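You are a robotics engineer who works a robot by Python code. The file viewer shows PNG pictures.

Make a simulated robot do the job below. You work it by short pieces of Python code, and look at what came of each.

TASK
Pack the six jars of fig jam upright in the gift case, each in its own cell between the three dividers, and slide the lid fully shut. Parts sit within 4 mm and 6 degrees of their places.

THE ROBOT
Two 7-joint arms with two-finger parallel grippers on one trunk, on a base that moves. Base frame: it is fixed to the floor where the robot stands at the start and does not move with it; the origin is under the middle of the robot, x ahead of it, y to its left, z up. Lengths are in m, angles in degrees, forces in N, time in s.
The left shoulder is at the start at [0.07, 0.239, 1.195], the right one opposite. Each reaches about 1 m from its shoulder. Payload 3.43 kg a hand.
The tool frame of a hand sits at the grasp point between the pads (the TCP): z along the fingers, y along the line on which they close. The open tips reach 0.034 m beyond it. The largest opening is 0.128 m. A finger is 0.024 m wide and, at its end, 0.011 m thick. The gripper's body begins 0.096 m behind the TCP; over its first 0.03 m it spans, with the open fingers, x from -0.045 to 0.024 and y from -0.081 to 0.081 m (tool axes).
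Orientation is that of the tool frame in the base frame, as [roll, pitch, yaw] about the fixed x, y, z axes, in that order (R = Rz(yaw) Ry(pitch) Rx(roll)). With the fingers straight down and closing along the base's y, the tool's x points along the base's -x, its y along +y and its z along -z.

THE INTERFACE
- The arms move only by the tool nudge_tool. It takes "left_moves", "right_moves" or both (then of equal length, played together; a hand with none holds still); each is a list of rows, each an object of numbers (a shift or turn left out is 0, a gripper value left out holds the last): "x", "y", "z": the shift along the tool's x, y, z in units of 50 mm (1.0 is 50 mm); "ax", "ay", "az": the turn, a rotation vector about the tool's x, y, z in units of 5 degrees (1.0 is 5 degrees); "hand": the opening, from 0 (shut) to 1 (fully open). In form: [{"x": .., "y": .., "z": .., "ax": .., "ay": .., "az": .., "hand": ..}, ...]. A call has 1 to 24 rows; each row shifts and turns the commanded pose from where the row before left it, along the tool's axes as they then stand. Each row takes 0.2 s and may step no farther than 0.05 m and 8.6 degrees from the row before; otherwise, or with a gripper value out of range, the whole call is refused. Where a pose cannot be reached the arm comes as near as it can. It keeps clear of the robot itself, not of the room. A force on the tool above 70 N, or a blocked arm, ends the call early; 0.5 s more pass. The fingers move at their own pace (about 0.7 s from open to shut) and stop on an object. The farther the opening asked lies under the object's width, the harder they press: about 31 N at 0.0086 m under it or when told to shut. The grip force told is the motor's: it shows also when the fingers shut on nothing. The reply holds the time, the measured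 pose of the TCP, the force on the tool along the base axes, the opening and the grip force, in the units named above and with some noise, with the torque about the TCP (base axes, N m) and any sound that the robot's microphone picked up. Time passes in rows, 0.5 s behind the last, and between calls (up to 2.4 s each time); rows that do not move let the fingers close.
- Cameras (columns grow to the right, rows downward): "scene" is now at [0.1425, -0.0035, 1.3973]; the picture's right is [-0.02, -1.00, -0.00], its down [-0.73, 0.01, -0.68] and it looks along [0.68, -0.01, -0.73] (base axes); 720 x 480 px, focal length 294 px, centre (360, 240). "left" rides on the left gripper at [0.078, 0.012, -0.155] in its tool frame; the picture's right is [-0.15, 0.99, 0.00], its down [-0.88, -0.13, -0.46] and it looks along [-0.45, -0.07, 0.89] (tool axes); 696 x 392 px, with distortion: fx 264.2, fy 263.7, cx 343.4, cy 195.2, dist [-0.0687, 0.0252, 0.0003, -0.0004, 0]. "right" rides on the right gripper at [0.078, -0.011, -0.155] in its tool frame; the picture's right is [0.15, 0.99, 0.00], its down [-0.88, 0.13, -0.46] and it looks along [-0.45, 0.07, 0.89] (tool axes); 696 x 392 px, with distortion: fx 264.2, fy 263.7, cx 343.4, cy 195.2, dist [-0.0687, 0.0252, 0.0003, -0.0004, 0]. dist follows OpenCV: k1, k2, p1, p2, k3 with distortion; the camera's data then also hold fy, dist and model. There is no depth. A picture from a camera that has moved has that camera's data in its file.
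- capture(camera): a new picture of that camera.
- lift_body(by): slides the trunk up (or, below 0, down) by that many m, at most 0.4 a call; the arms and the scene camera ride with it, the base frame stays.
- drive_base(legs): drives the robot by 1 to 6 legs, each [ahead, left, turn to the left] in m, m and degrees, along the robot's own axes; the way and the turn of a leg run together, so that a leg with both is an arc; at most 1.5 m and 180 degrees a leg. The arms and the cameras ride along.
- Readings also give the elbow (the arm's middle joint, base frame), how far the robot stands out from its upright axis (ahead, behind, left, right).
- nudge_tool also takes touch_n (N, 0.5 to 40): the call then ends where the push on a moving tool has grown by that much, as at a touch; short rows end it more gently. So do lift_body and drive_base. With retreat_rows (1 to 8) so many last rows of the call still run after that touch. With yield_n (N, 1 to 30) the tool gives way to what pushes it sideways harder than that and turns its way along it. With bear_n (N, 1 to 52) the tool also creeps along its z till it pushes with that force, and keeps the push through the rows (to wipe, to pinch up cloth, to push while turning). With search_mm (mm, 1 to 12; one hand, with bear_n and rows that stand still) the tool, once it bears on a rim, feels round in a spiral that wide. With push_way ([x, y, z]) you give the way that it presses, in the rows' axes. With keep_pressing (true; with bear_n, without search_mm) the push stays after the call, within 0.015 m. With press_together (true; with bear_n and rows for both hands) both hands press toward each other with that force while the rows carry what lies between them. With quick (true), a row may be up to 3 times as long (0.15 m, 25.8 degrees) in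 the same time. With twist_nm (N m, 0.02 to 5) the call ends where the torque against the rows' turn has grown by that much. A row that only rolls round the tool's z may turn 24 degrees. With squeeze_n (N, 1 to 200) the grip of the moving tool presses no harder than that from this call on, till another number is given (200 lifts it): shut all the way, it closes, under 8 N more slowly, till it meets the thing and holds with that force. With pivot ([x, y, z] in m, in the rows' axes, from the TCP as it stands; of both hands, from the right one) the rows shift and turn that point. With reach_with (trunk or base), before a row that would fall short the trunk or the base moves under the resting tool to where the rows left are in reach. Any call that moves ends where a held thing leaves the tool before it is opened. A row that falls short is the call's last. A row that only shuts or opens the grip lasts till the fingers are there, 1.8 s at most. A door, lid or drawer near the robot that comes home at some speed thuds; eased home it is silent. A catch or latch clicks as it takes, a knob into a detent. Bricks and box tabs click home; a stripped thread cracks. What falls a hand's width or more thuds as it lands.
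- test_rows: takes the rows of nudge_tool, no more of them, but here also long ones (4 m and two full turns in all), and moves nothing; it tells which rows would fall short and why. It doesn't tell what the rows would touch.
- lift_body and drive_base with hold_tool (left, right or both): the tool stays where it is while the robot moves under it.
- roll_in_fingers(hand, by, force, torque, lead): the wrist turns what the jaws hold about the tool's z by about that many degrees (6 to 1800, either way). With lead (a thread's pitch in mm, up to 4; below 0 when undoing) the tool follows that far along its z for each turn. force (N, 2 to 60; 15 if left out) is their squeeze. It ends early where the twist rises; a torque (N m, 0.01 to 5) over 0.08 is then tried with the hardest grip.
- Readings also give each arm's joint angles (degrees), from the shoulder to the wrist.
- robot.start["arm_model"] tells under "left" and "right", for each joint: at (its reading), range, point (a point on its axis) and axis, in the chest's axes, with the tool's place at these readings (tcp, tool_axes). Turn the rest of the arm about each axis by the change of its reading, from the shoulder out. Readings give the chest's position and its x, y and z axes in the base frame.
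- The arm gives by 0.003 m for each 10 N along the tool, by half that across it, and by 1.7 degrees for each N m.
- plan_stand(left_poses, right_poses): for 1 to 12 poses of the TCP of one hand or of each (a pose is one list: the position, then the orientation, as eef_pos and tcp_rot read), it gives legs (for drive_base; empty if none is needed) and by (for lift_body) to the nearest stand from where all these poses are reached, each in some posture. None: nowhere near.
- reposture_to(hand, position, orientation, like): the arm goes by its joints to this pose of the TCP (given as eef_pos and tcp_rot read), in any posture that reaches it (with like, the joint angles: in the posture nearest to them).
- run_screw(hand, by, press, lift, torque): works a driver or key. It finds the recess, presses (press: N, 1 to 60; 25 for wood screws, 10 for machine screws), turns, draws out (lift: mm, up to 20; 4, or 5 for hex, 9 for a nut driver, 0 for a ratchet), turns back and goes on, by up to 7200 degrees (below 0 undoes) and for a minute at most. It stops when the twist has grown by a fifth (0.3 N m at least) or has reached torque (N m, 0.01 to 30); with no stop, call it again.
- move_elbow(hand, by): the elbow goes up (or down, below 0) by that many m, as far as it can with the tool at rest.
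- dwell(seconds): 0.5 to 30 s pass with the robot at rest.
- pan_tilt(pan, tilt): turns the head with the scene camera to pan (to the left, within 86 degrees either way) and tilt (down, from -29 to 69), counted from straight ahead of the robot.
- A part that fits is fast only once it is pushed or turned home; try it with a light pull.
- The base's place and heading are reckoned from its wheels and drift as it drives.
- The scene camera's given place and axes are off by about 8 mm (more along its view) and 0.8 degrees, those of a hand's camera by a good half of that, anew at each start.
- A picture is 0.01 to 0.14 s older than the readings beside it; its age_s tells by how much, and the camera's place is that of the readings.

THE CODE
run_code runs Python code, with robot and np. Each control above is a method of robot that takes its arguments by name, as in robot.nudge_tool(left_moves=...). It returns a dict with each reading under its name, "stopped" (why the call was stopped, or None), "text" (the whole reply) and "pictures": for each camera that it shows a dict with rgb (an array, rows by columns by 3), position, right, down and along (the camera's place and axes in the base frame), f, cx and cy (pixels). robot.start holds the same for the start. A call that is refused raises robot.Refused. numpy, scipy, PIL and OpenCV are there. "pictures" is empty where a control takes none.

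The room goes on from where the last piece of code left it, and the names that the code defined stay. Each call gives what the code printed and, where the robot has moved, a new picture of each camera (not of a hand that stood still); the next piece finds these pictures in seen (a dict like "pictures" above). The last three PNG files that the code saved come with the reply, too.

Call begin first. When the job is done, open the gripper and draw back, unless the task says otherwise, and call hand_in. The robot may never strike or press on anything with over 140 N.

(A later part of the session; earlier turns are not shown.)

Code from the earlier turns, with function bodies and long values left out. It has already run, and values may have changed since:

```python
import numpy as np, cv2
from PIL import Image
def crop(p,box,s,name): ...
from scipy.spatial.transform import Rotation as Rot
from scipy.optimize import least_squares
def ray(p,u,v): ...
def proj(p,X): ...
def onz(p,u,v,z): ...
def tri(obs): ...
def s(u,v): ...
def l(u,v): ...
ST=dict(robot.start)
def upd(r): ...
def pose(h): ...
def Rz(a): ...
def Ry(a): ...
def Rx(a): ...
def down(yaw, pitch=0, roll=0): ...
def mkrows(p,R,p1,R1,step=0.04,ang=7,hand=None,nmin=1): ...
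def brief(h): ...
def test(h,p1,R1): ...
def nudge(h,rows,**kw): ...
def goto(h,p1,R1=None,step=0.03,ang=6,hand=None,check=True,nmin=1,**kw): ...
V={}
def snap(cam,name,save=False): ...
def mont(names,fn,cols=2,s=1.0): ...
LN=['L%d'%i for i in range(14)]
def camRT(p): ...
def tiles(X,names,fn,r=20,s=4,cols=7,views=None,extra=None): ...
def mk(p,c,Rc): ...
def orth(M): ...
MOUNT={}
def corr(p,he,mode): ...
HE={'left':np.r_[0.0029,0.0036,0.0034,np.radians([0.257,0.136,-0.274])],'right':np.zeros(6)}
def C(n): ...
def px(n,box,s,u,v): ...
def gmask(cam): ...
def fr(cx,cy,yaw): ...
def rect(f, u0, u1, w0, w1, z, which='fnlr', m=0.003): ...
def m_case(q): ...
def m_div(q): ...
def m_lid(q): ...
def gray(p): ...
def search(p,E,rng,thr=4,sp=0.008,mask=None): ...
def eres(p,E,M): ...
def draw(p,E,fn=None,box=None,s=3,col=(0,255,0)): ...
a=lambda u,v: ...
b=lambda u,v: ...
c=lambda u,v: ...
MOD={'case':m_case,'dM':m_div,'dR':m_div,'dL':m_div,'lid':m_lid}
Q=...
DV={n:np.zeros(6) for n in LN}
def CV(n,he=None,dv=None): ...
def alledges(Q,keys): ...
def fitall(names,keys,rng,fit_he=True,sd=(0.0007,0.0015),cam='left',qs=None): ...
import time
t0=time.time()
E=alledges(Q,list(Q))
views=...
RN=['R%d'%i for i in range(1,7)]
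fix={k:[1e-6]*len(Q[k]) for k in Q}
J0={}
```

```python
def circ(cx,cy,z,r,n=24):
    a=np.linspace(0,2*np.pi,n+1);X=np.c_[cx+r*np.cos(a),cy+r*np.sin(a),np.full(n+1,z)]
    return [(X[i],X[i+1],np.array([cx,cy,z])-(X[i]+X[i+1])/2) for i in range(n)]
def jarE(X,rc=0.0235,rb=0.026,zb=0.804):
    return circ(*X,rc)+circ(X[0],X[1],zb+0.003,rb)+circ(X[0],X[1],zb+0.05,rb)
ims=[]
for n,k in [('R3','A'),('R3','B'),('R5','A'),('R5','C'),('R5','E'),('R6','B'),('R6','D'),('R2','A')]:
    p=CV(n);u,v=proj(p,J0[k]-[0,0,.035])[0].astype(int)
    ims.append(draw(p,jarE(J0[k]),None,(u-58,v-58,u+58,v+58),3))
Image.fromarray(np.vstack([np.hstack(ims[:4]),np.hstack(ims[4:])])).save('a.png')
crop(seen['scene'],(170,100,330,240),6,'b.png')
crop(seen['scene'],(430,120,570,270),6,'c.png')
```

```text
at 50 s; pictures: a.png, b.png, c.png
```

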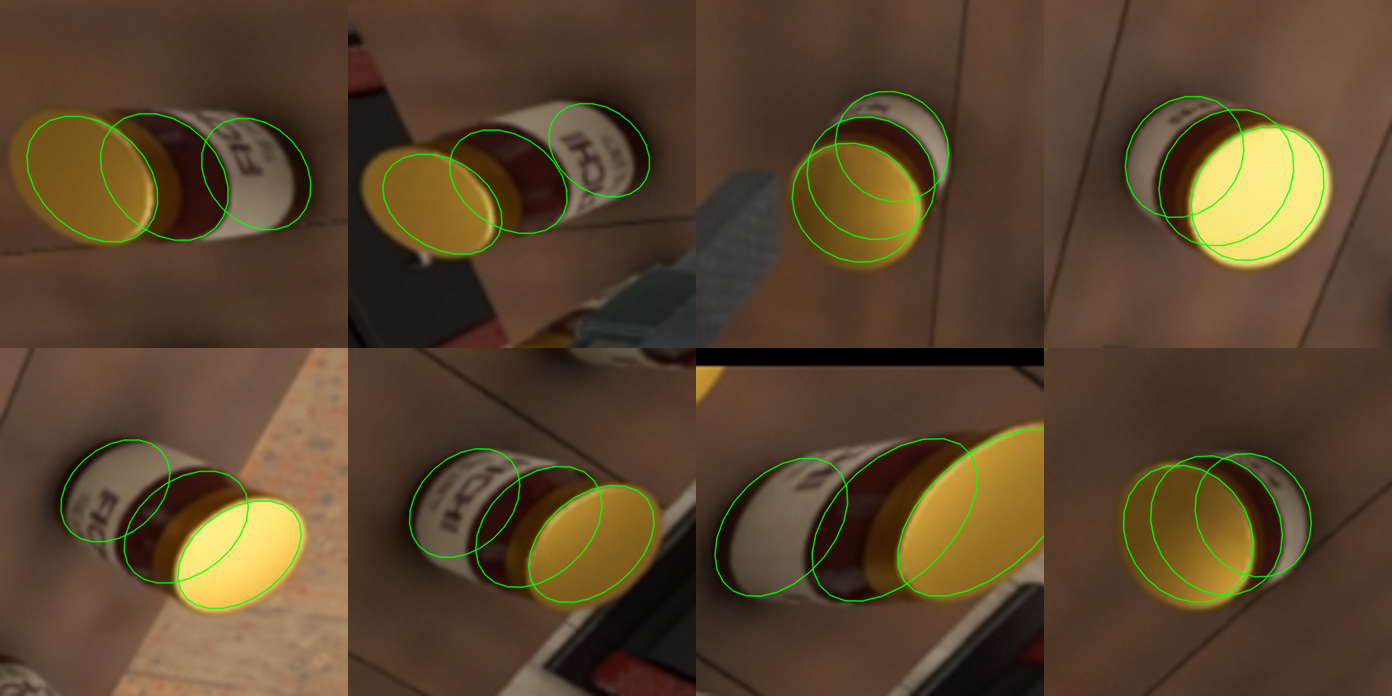

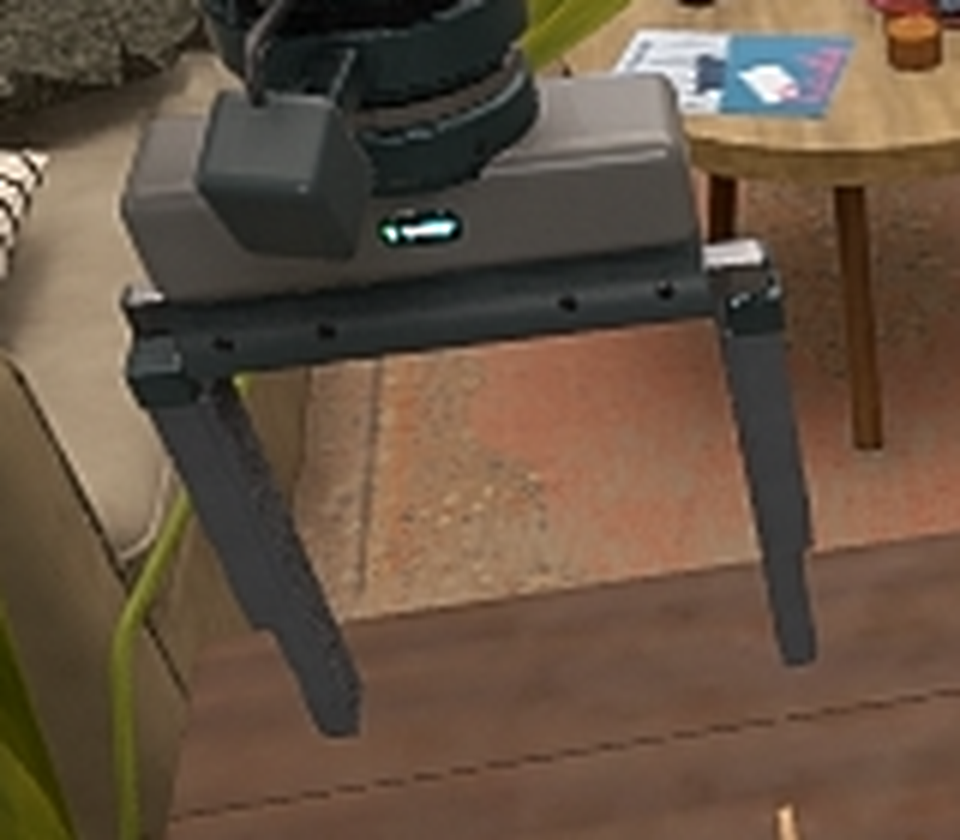

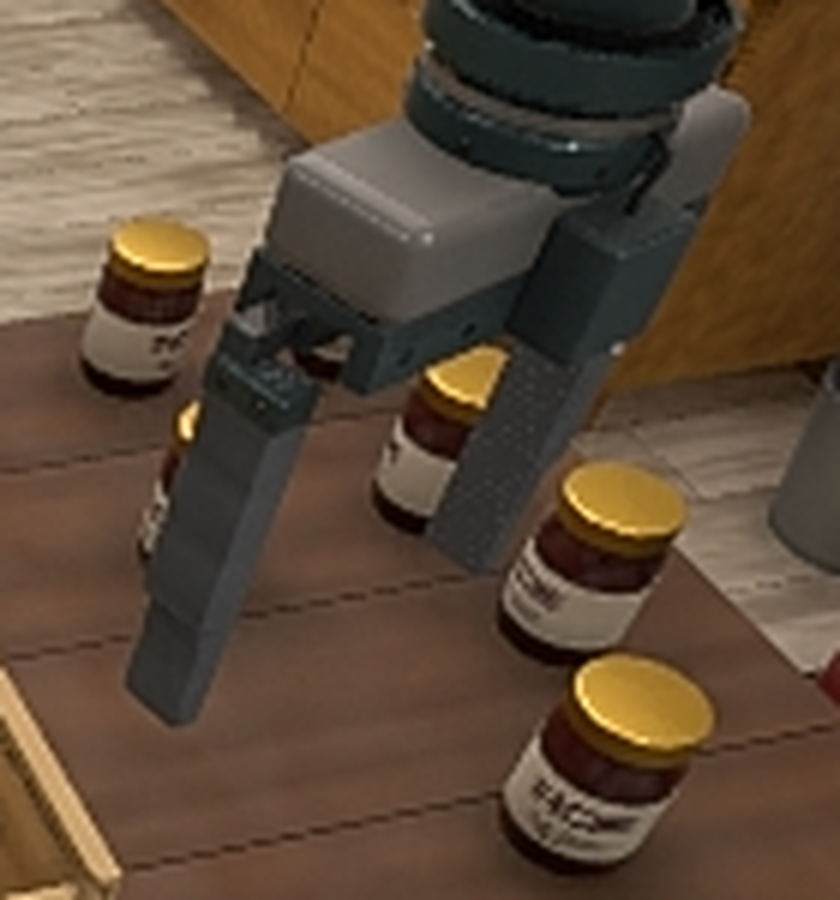

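```python
YAW=12.67
def he_mat(cam):
    t,R=MOUNT[cam];he=HE[cam]
    return t+R@he[:3],R@Rot.from_rotvec(he[3:6]).as_matrix()
def tcpvis(p):
    c,Rc=camRT(p);t,R=he_mat(p['cam']);Rt=Rc@R.T
    return c-Rt@t,Rt
def loc(n,keys,rngs=(4,2,1.5),sd=(0.002,0.004),mask=None,E=None):
    E=alledges(Q,keys) if E is None else E;DV[n]=np.zeros(6)
    for rng in rngs:
        M=search(CV(n),E,rng,mask=mask,sp=0.005)
        def res(d):
            r=eres(CV(n,None,d),E,M)/0.4
            return np.r_[np.sign(r)*np.sqrt(2*np.log1p(r*r/2))*0.5,d[:3]/sd[0],d[3:]/sd[1]]
        DV[n]=least_squares(res,DV[n],x_scale='jac').x
    r=eres(CV(n),E,M)
    t,R=tcpvis(CV(n))
    print(n,'n',len(r),'med %.2f'%np.median(abs(r)),'dv',DV[n][:3]*1000,np.degrees(DV[n][3:]),'\n  tcpvis',t,Rot.from_matrix(R).as_euler('xyz',degrees=True),'minus reading',(t-V[n]['tcp'][0])*1000)
    return t,R
def fingerE(t,R,gap):
    E=[]
    for s_ in (1,-1):
        f=lambda x,y,z:t+R@np.array([x,s_*(gap/2+y),z])
        for y in (0,0.011):
            E+=[(f(-.012,y,.034),f(.012,y,.034),None),(f(.012,y,.034),f(.012,y,0),None)]
        E+=[(f(-.012,0,.034),f(-.012,0,0),None),(f(.012,0,.034),f(.012,.011,.034),None)]
    return E
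goto('right',[0.55,-0.40,1.05],down(-32),ang=7)
goto('left',[0.567,0.106,0.93],down(YAW),hand=0.28);brief('left')
snap('left','G1');t,R=loc('G1',['case','dM','dR','dL','lid'])
draw(CV('G1'),alledges(Q,list(Q))+fingerE(t,R,ST['left_finger_gap']),'a.png',(200,40,500,260),4)
p=CV('R5');draw(p,fingerE(*tcpvis(p),0.128),'b.png',(180,110,500,260),4)
p=CV('L1');draw(p,fingerE(*tcpvis(p),0.128),'c.png',(180,110,500,260),4)
```

```text
left p [0.5676 0.1063 0.9328] rot [179.8, 0.0, -167.2] F [-0.1, 0.1, 0.2] T [0.02, 0.01, 0.0] gap 0.0357 g 0.1 stop None
G1 n 331 med 0.09 dv [ 0.8128  0.2136 -0.224 ] [-0.0405 -0.0061  0.086 ] 
  tcpvis [0.5681 0.1067 0.9324] [ 179.7756    0.0916 -167.0903] minus reading [ 0.4661  0.4453 -0.3889]
at 56 s; pictures: scene, right, left, a.png, b.png, c.png
```

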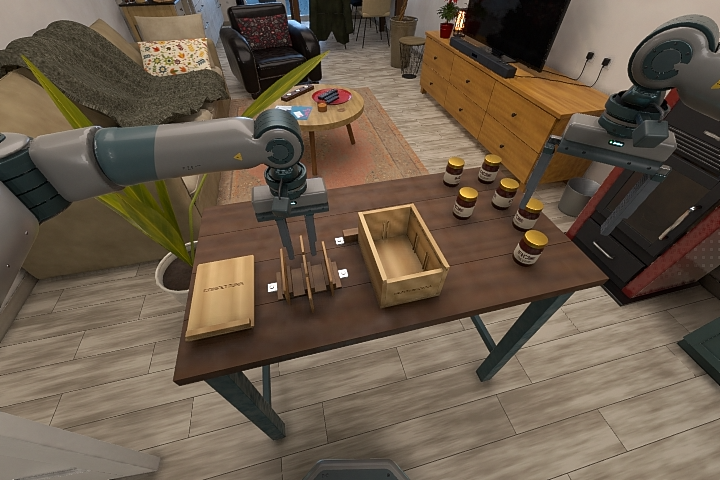

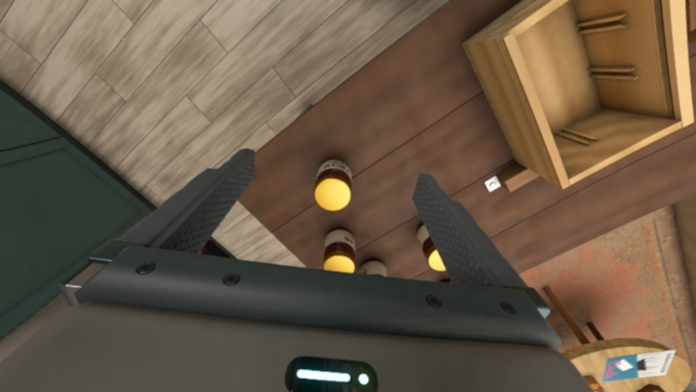

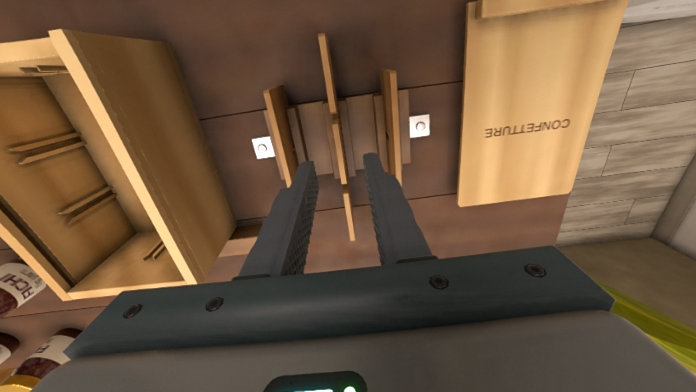

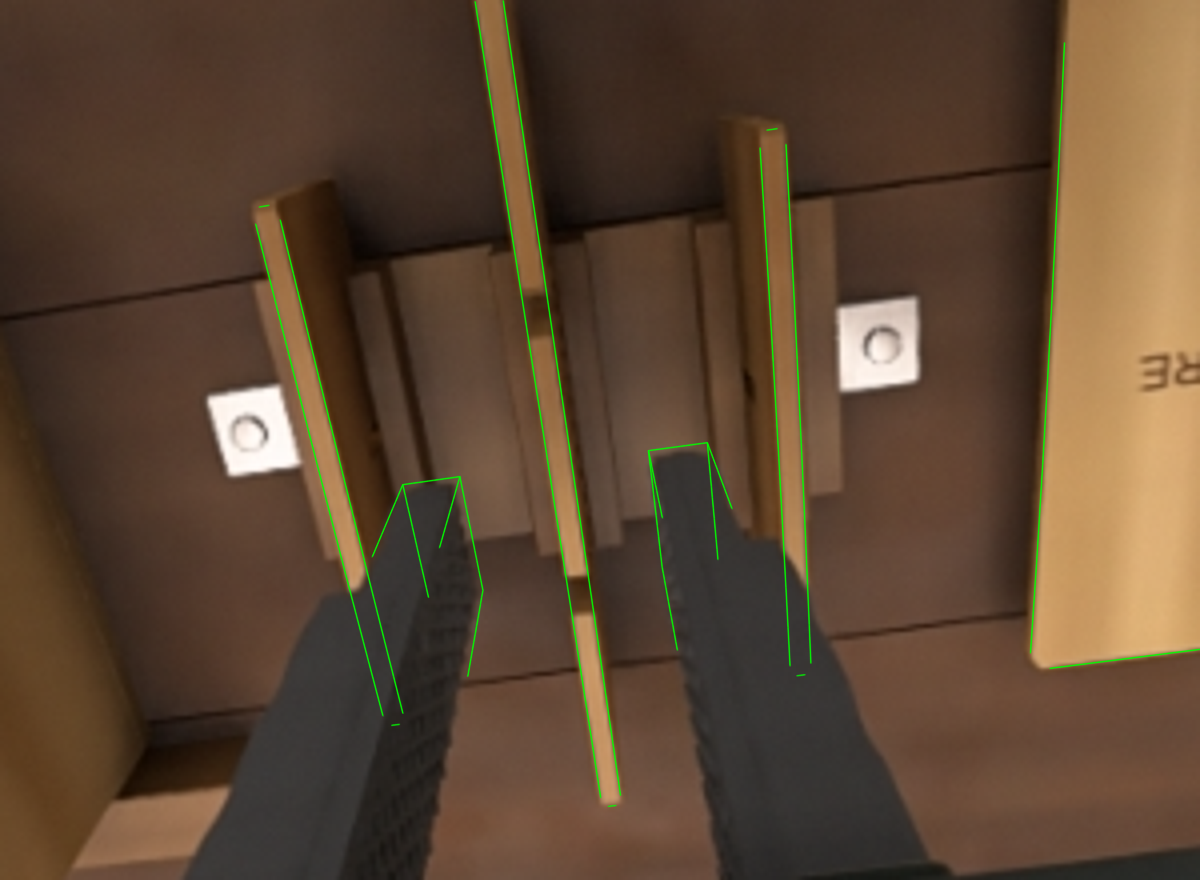

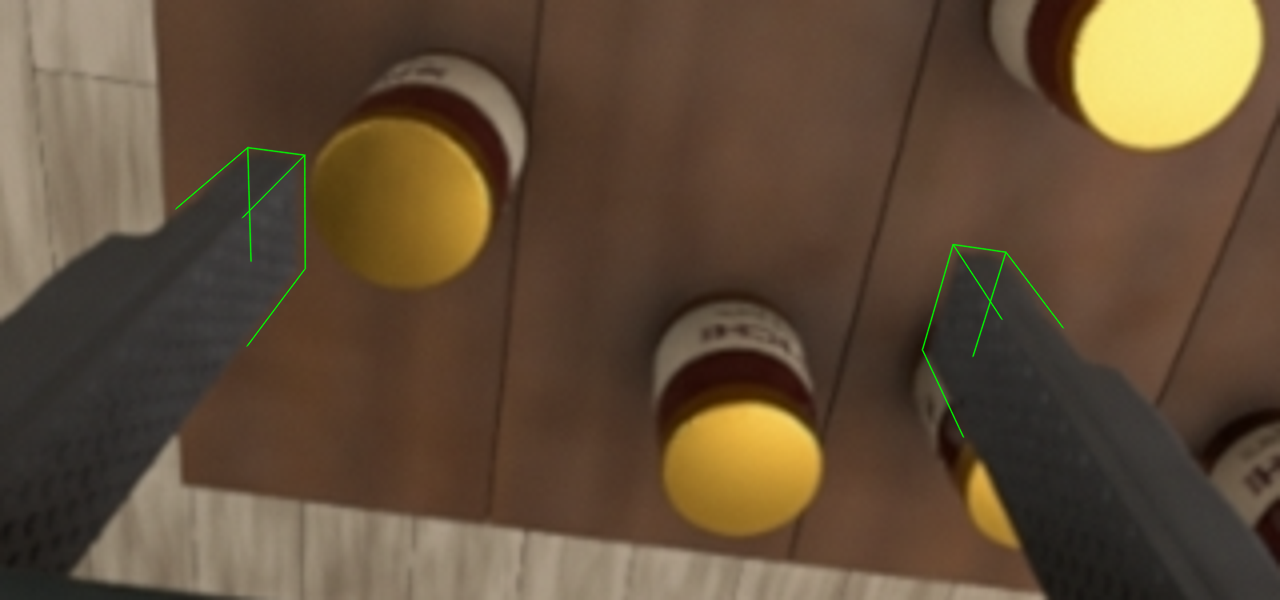

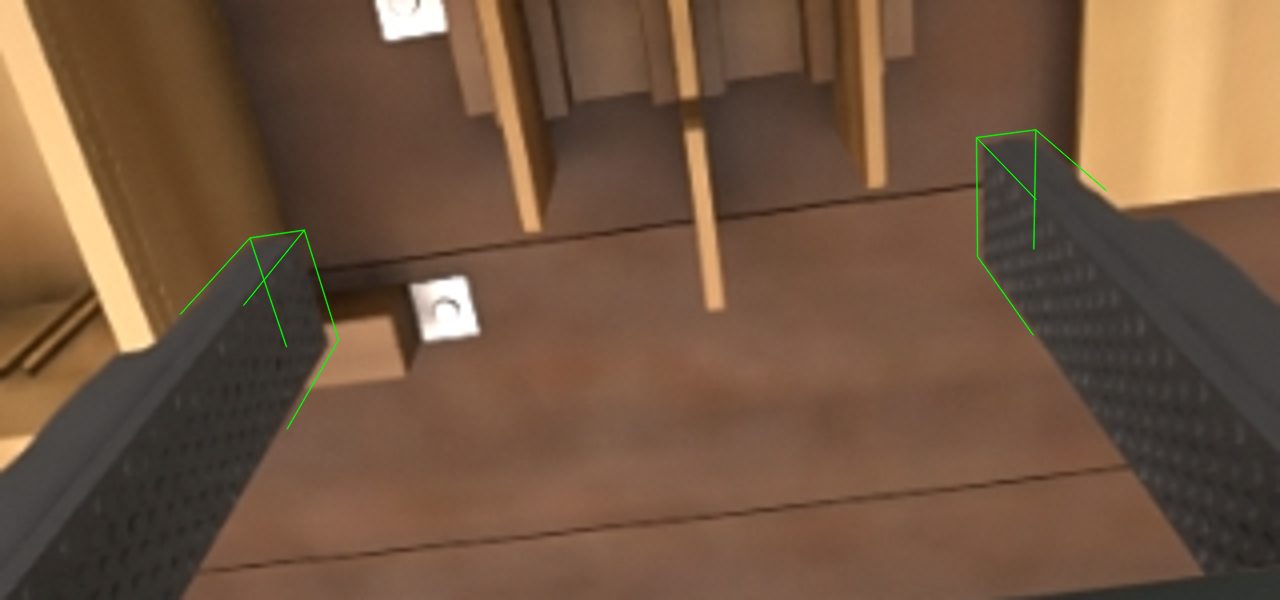

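```python
def mv(h,dp,dR=None,**kw):
    p,R=pose(h)
    return goto(h,p+np.array(dp,float),R if dR is None else dR@R,**kw)
def tov(h,tv,Rv,p1,R1,**kw):
    # move so that the visually located pose (tv,Rv) goes to (p1,R1)
    return mv(h,np.array(p1)-tv,R1@Rv.T,**kw)
def grip(h,val,n=1,**kw):
    return nudge(h,[{'hand':val}]*n,**kw)
cM=Q['dM']
tov('left',t,R,[cM[0],cM[1],0.879],down(cM[2]),step=0.01,touch_n=6);brief('left')
snap('left','G2');t,R=loc('G2',['case','dM','dR','dL','lid'])
print(np.array([cM[0],cM[1],0.879])-t)
```

```text
left p [0.5667 0.1062 0.8773] rot [-179.7, 0.0, -167.6] F [0.1, -0.6, 0.3] T [0.03, -0.06, 0.01] gap 0.0357 g 0.1 stop None
G2 n 228 med 0.13 dv [-1.1713  1.001  -0.4702] [-0.0829 -0.0552  0.0608] 
  tcpvis [0.567  0.1071 0.8771] [-179.7108   -0.0384 -167.5836] minus reading [ 0.2918  0.9209 -0.2091]
[ 0.     -0.0011  0.0019]
at 58 s; pictures: scene, left
```

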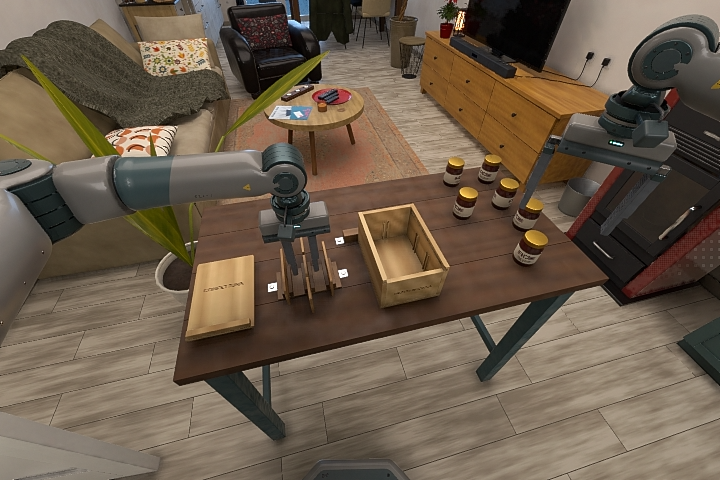

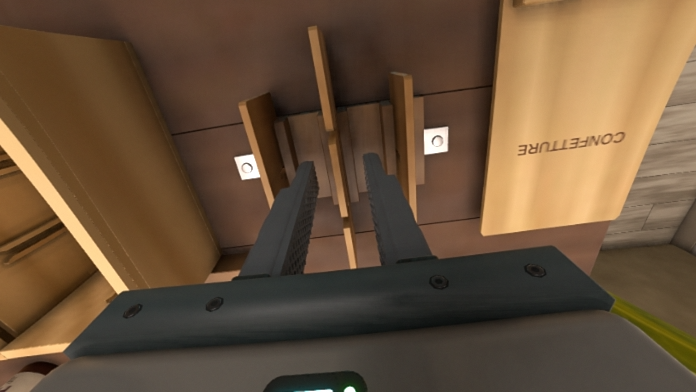

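```python
tov('left',t,R,[cM[0],cM[1],0.8785],down(cM[2]));brief('left')
grip('left',0.1);grip('left',0.0);brief('left')
snap('left','G3');t,R=loc('G3',['case','dR','dL','lid'])
mv('left',[0,0,0.035],step=0.007,touch_n=10);brief('left')
```

```text
left p [0.5663 0.1053 0.8784] rot [-179.7, 0.1, -167.6] F [-0.3, 0.4, 0.4] T [-0.01, 0.01, 0.01] gap 0.0357 g 0.1 stop None
left p [0.5659 0.1045 0.8795] rot [-179.9, -0.1, -167.2] F [1.0, 1.1, 0.7] T [0.01, 0.02, 0.02] gap 0.0039 g 31.3 stop None
G3 n 206 med 0.12 dv [ 1.2025  0.394  -1.7642] [-0.0886  0.0166  0.0499] 
  tcpvis [0.5669 0.1055 0.8783] [-179.8973   -0.1084 -167.1066] minus reading [ 1.0244  1.0146 -1.2326]
left p [0.567  0.1045 0.9136] rot [-179.9, 0.0, -167.2] F [1.4, 0.0, -0.7] T [0.03, 0.02, -0.02] gap 0.0039 g 31.2 stop None
at 62 s; pictures: scene, left
```

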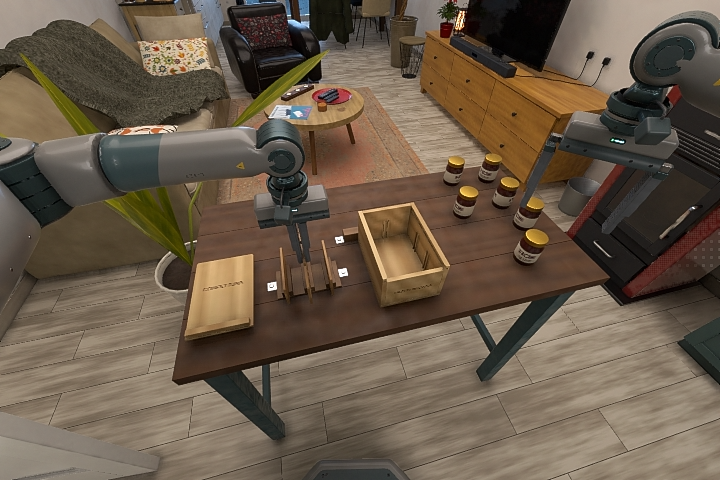

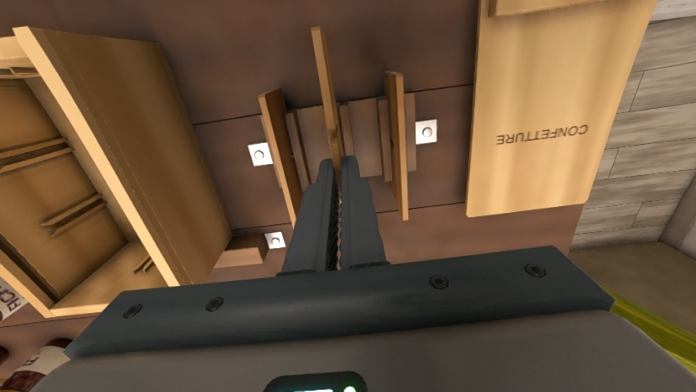

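```python
tG,RG=t,R
def E_tool(E,t,R):return [(R.T@(a-t),R.T@(b-t),R.T@n) for a,b,n in E]
def E_world(E,t,R):return [(R@a+t,R@b+t,R@n) for a,b,n in E]
held=E_tool(m_div(Q['dM']),tG,RG)
cC=Q['case']
mv('left',[0,0,0.09],step=0.02)
goto('left',[cC[0],cC[1],1.0],down(cC[2]),step=0.02);brief('left')
snap('left','H1');t,R=loc('H1',['case'])
draw(CV('H1'),alledges(Q,['case'])+E_world(held,t,R),'a.png',(190,0,490,260),4)
crop(snap('scene','S1'),(320,150,480,320),6,'b.png')
```

```text
left p [ 0.6039 -0.1103  0.999 ] rot [-179.9, 0.1, -167.6] F [0.6, -0.4, -0.4] T [0.0, 0.03, 0.0] gap 0.0039 g 31.0 stop None
H1 n 208 med 0.07 dv [0.2005 0.7152 0.1563] [ 0.0364 -0.0036  0.0667] 
  tcpvis [ 0.6044 -0.1103  0.9982] [ 179.9695    0.2012 -167.5885] minus reading [ 0.5157  0.0176 -0.8261]
at 66 s; pictures: scene, left, a.png, b.png
```

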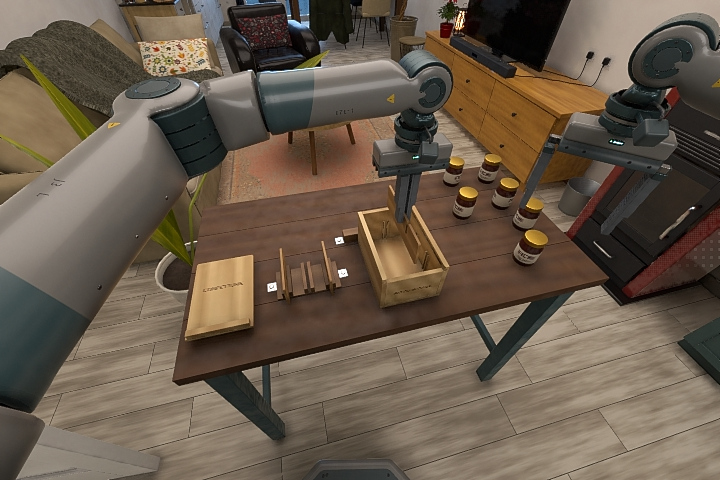

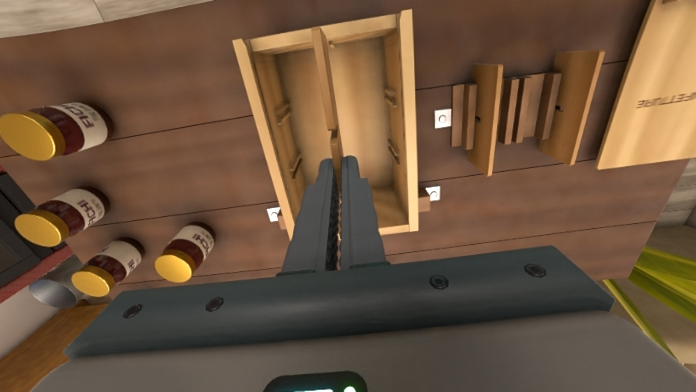

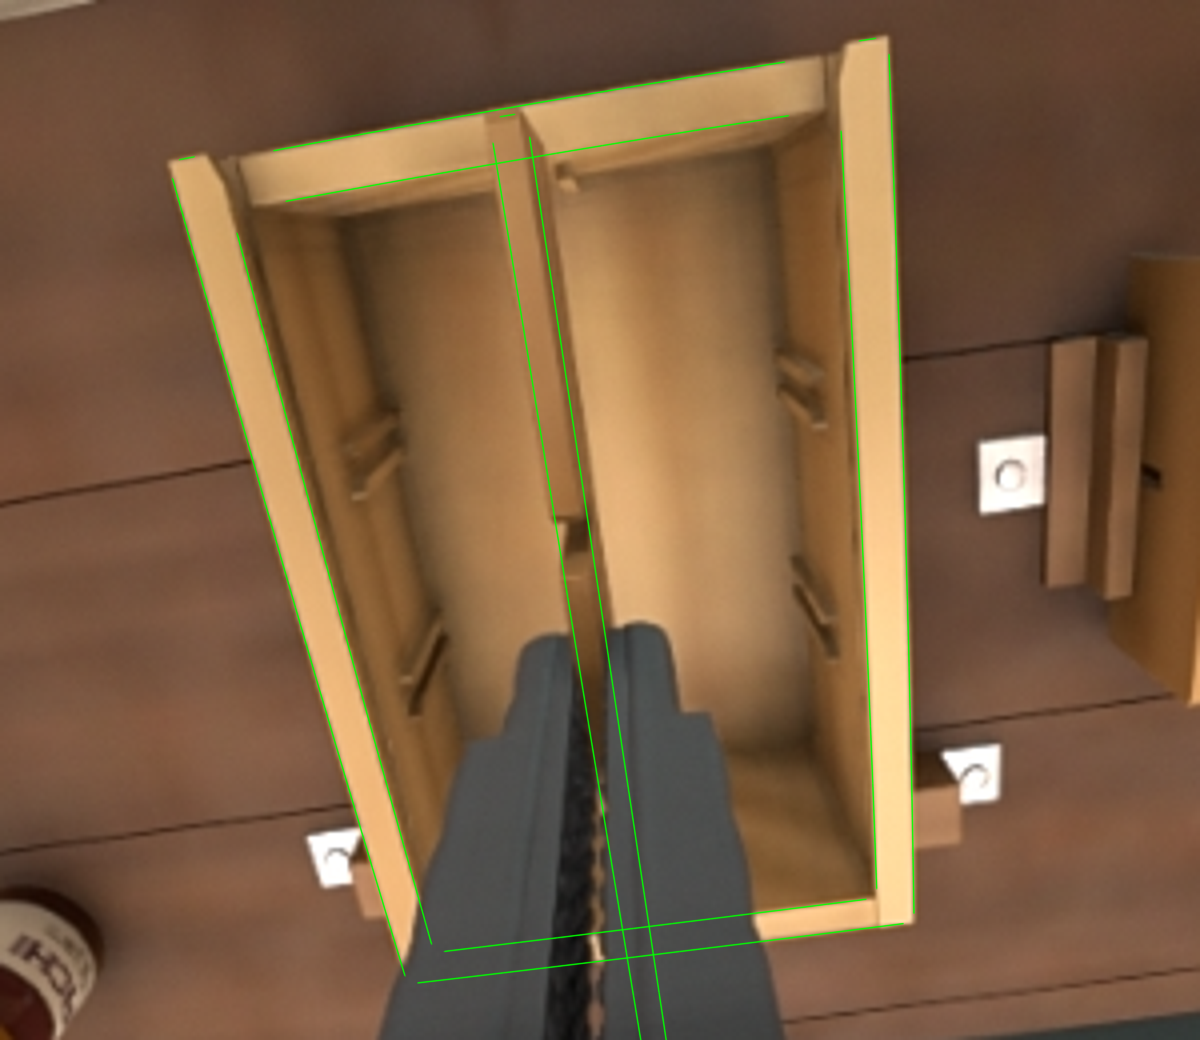

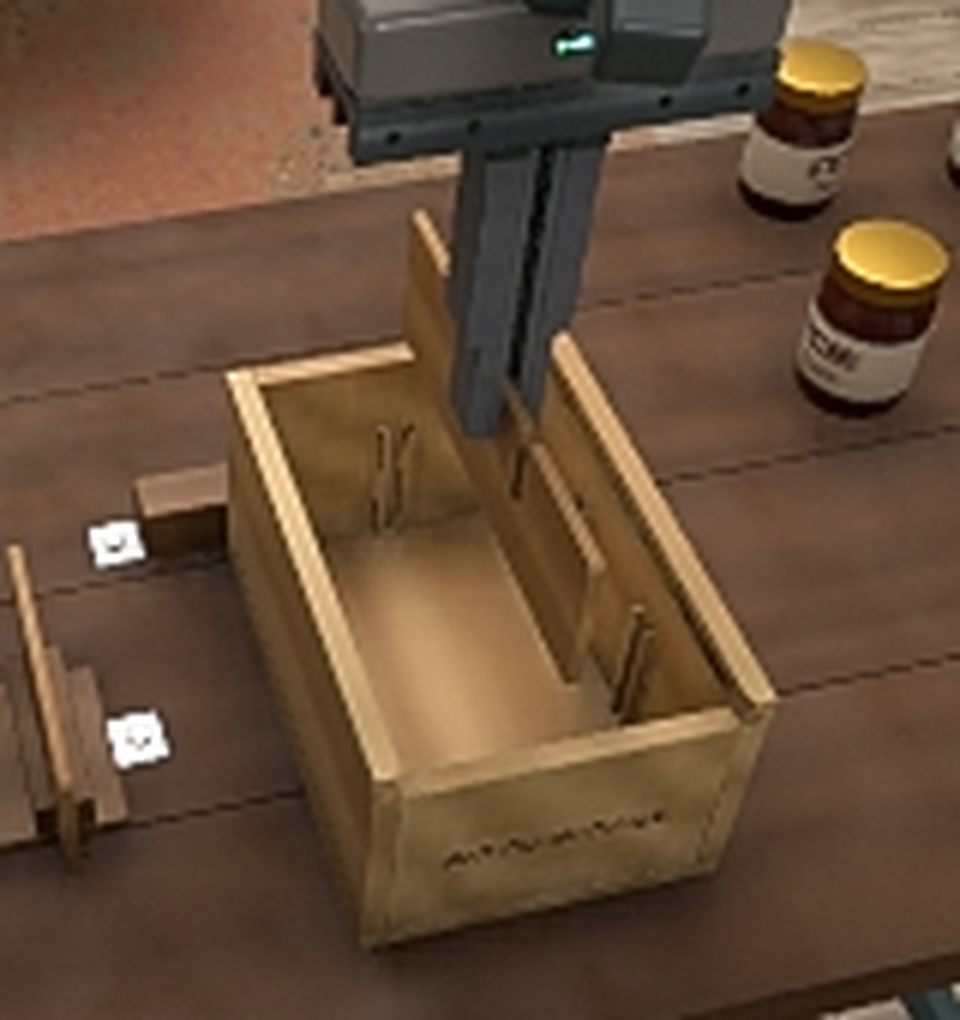

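```python
cnt=[0]
def look(h,keys=['case'],**kw):
    cnt[0]+=1;n='v%d'%cnt[0];snap(h,n);return (n,)+loc(n,keys,**kw)
def servo(h,p1,R1,keys=['case'],tol=0.0005,atol=0.25,it=4,**kw):
    for i in range(it+1):
        n,t,R=look(h,keys)
        e=np.array(p1)-t;a=Rot.from_matrix(R1@R.T).as_rotvec(degrees=True)
        print('   err',e*1000,a)
        if (np.linalg.norm(e[:2])<tol and abs(e[2])<0.0015 and np.linalg.norm(a)<atol) or i==it:break
        r=tov(h,t,R,p1,R1,step=0.008,**kw)
        if r['stopped']:brief(h);break
    return n,t,R
n,t,R=servo('left',[cC[0],cC[1],0.983],down(cC[2]),touch_n=4)
mv('left',[0,0,-0.035],step=0.004,touch_n=3);brief('left')
n,t,R=look('left')
draw(CV(n),alledges(Q,['case']),'a.png',(190,0,490,260),4)
```

```text
v1 n 207 med 0.08 dv [0.1937 0.7128 0.1545] [ 0.0373 -0.006   0.066 ] 
  tcpvis [ 0.6044 -0.1103  0.9982] [ 179.9692    0.2038 -167.5891] minus reading [ 0.5156  0.0165 -0.8246]
   err [  0.8759  -0.8465 -15.1754] [-0.0743  0.1922  0.2513]
v2 n 198 med 0.07 dv [-1.0504  0.6019 -0.3458] [ 0.0186  0.0241 -0.0291] 
  tcpvis [ 0.605  -0.1129  0.9838] [ 179.8142    0.1644 -167.0895] minus reading [-0.5838  0.9794 -0.6062]
   err [ 0.2752  1.7906 -0.7938] [-0.2176  0.1192 -0.2486]
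v3 n 205 med 0.09 dv [-0.4519  0.1179  0.7327] [ 0.0384 -0.0766  0.0541] 
  tcpvis [ 0.6055 -0.1106  0.9831] [-179.7351   -0.0275 -167.5775] minus reading [-0.4752  0.815   0.8985]
   err [-0.2334 -0.5449 -0.0985] [0.2645 0.0307 0.2396]
v4 n 206 med 0.10 dv [-0.2986  0.3755 -0.0332] [-0.0208  0.0396  0.0204] 
  tcpvis [ 0.6047 -0.111   0.9821] [ 179.7716    0.0358 -167.2703] minus reading [ 0.2238  1.1421 -1.1732]
   err [ 0.5676 -0.1721  0.8732] [-0.2307 -0.0153 -0.0676]
v5 n 206 med 0.07 dv [-0.7087  0.6035  0.1902] [0.0554 0.0233 0.0265] 
  tcpvis [ 0.6052 -0.1111  0.9824] [ 179.7427   -0.0605 -167.2803] minus reading [ 0.2412  1.0738 -1.2878]
   err [ 0.0502 -0.0038  0.5878] [-0.2378 -0.1156 -0.0574]
left p [ 0.6051 -0.1108  0.9485] rot [-179.7, -0.2, -167.2] F [-0.6, -0.5, -0.5] T [0.03, 0.0, -0.02] gap 0.0039 g 31.4 stop None
v6 n 175 med 0.11 dv [ 0.7497 -0.7516 -0.3283] [-0.0337  0.025   0.0531] 
  tcpvis [ 0.6054 -0.1111  0.948 ] [-179.7269   -0.2322 -167.2703] minus reading [ 0.261  -0.2811 -0.529 ]
at 72 s; pictures: scene, left, a.png
```

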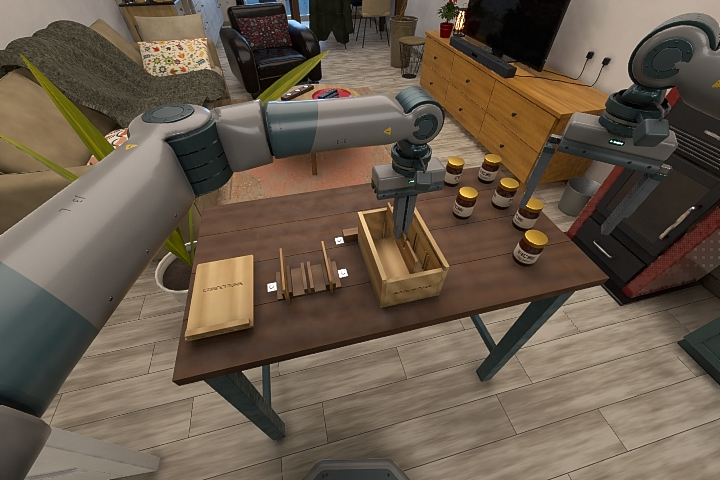

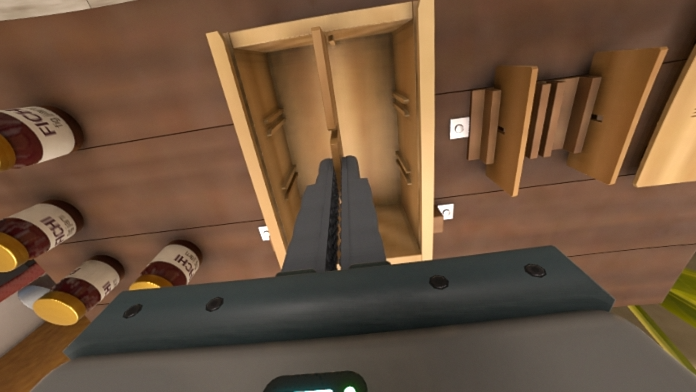

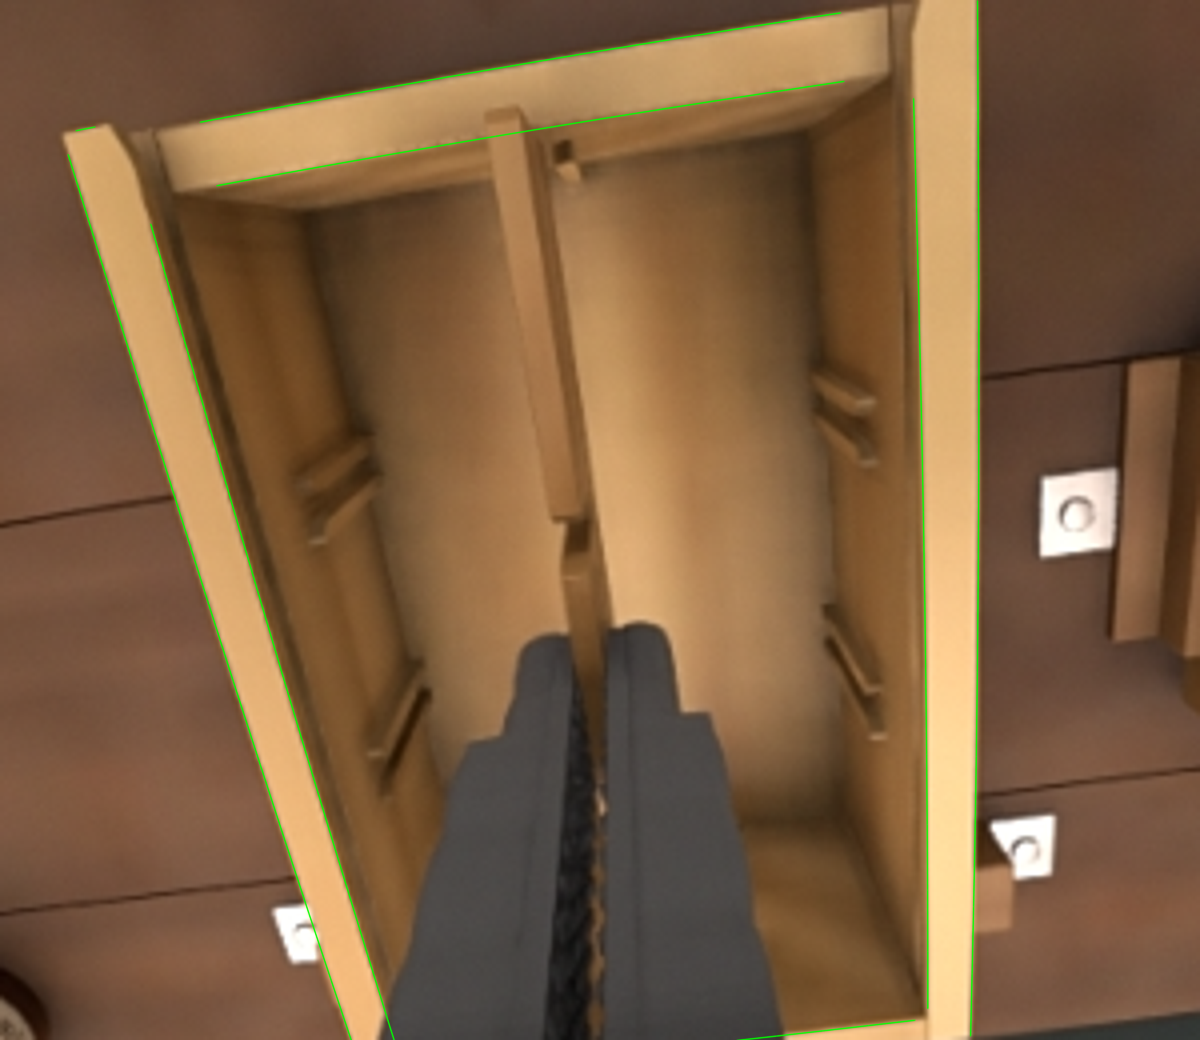

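```python
mv('left',[0,0,-0.02],step=0.003,touch_n=4);brief('left')
if not ST['stopped']:
    mv('left',[0,0,-0.04],step=0.004,touch_n=4);brief('left')
if not ST['stopped']:
    mv('left',[0,0,-0.018],step=0.002,touch_n=4);brief('left')
n,t,R=look('left')
crop(V[n],(190,0,490,260),4,'a.png')
```

```text
left p [ 0.6055 -0.1108  0.9272] rot [-179.7, -0.2, -167.2] F [-0.3, 0.8, -0.3] T [0.0, -0.01, 0.02] gap 0.0039 g 30.7 stop None
left p [ 0.6056 -0.1127  0.8879] rot [-179.8, -0.2, -167.2] F [-0.1, -0.6, -1.0] T [0.03, -0.02, 0.05] gap 0.0039 g 30.9 stop None
STOPPED: stopped in row 7 (left hand): the force on the tool changed by as much as was asked; the commanded pose now lies on the row's line, as far along as the tool got
left p [ 0.6044 -0.1104  0.8802] rot [-179.8, 0.0, -167.2] F [0.2, -0.3, 0.3] T [0.02, -0.03, 0.04] gap 0.0039 g 30.8 stop stopped in row 7 (left hand): the force on the tool changed by as much as was asked; the commanded pose now lies on the row's line, as far along as the tool got
v7 n 87 med 0.17 dv [-0.632   0.1233 -0.545 ] [-0.0886  0.0966  0.0263] 
  tcpvis [ 0.6053 -0.1114  0.8803] [-179.8202   -0.1777 -167.2556] minus reading [ 0.8676 -1.0033  0.1124]
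at 79 s; pictures: scene, left, a.png
```

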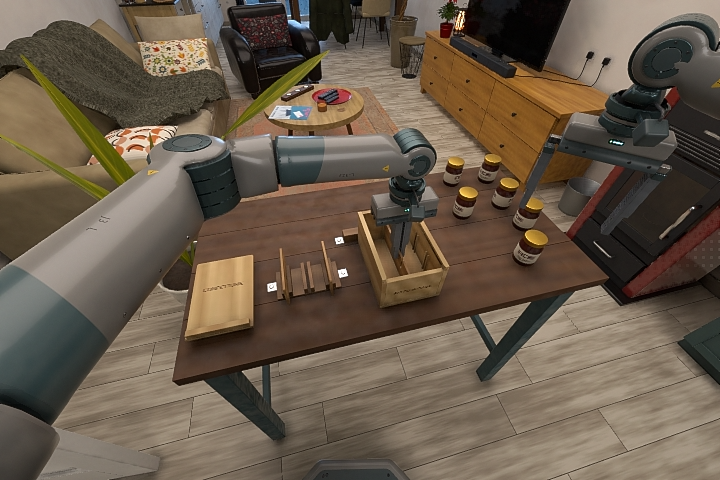

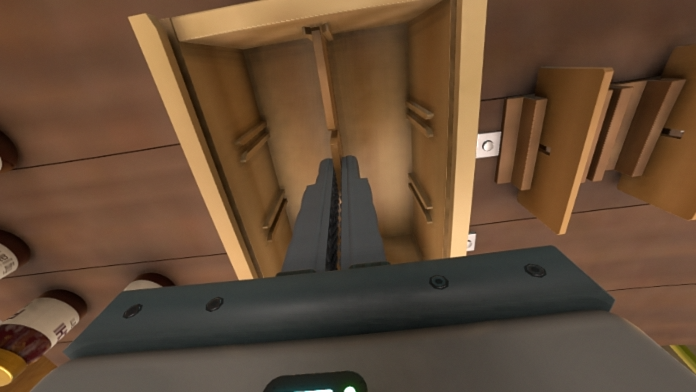

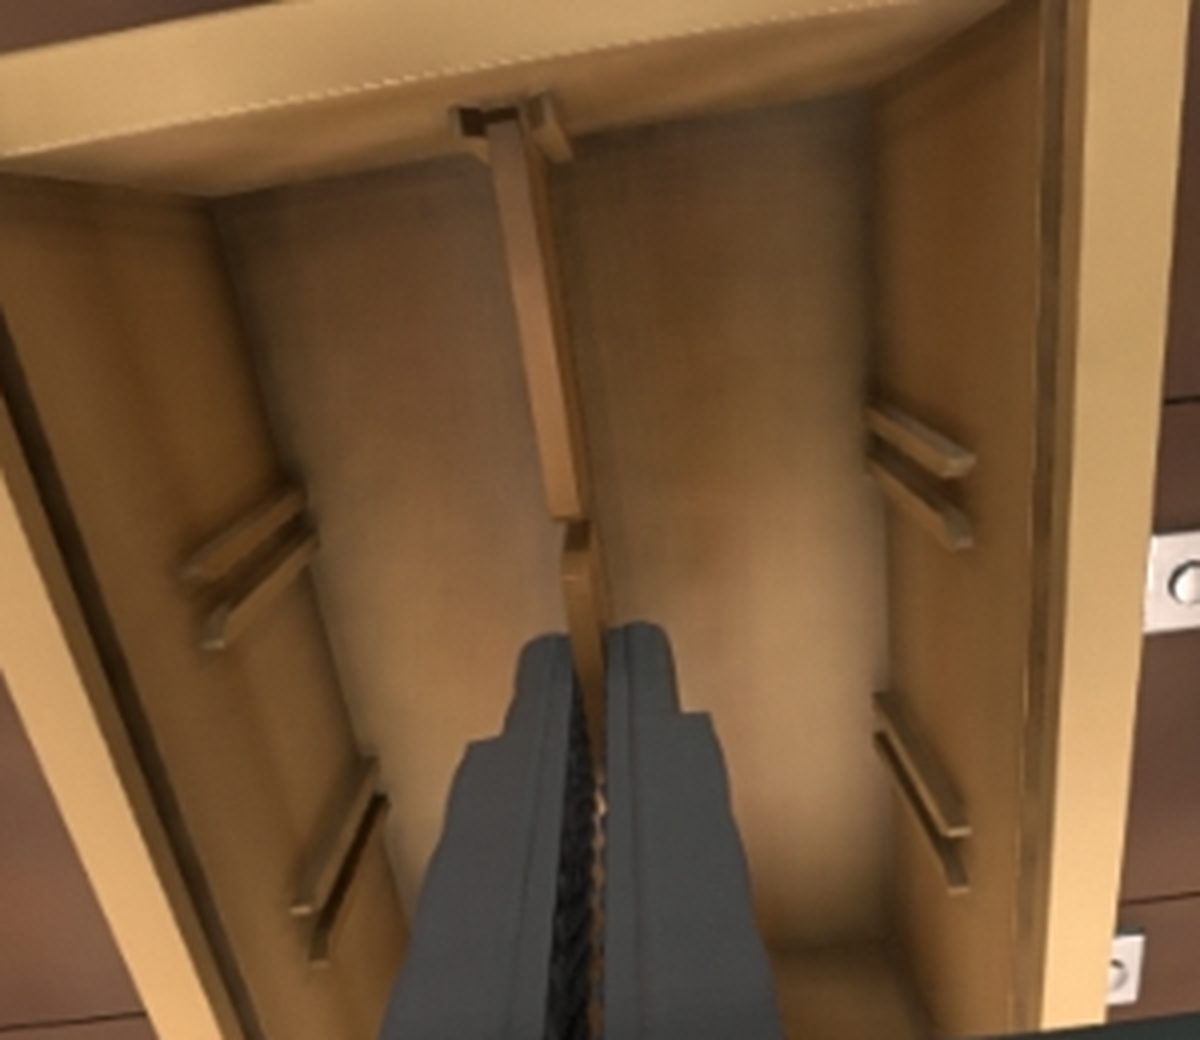

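```python
grip('left',0.2);brief('left')
mv('left',[0,0,0.11],step=0.02);brief('left')
goto('left',[0.60,-0.09,1.0],down(YAW+90),hand=1.0,ang=7)
n,t,R=look('left');n1=n
Q['dM']=np.array([cC[0],cC[1],cC[2],0.1871,0.0051,0.868])
def fitobj(k,names,free,rngs=(3,2,1.5),thr=3):
    for rng in rngs:
        E=MOD[k](Q[k]);Ms={n:search(CV(n),E,rng,thr=thr,sp=0.004) for n in names}
        q0=Q[k].copy()
        def res(x):
            q=q0.copy();q[free]=x;E=MOD[k](q)
            r=np.concatenate([eres(CV(n),E,Ms[n]) for n in names])/.4
            sig=np.array([5 if (i==2 and k[0]!='j') else 0.005 for i in free])
            return np.r_[np.sign(r)*np.sqrt(2*np.log1p(r*r/2)),(x-q0[free])/sig]
        Q[k][free]=least_squares(res,q0[free],x_scale='jac').x
    r=np.concatenate([eres(CV(n),MOD[k](Q[k]),Ms[n]) for n in names])
    print(k,Q[k],'n',len(r),'med %.2f'%np.median(abs(r)))
def incase(x,y):
    c=Q['case'];return (Rz(-c[2])@[x-c[0],y-c[1],0])[:2]
goto('left',[0.595,-0.04,1.0],down(YAW+90),ang=7)
n,t,R=look('left',['case','dR','dL'])
fitobj('dM',[n1,n],[0,1,2,5]);print(incase(*Q['dM'][:2]))
draw(CV(n1),alledges(Q,['case','dM']),'a.png',(170,0,500,230),4)
```

```text
left p [ 0.6045 -0.1103  0.8799] rot [-179.9, -0.1, -167.2] F [-1.0, -0.5, -0.2] T [-0.01, 0.03, 0.01] gap 0.0259 g 0.1 stop None
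left p [ 0.6052 -0.1114  0.9893] rot [-179.9, -0.1, -167.2] F [0.5, -0.5, -0.3] T [-0.01, -0.01, 0.0] gap 0.0259 g 0.0 stop None
v8 n 209 med 0.11 dv [-0.434   0.4355  0.3457] [ 0.0714  0.0421 -0.0024] 
  tcpvis [ 0.5998 -0.0904  0.9997] [-179.9937    0.2779  -77.64  ] minus reading [0.0851 0.1774 0.0718]
v9 n 210 med 0.10 dv [-0.6945  1.0443  0.4012] [-0.1369 -0.0583 -0.0484] 
  tcpvis [ 0.5953 -0.0393  1.0003] [179.9232  -0.4188 -77.0888] minus reading [0.3707 0.927  1.2871]
dM [ 0.6063 -0.1113 12.6251  0.1871  0.0051  0.8681] n 175 med 0.12
[ 0.0009 -0.0004]
at 85 s; pictures: scene, left, a.png
```

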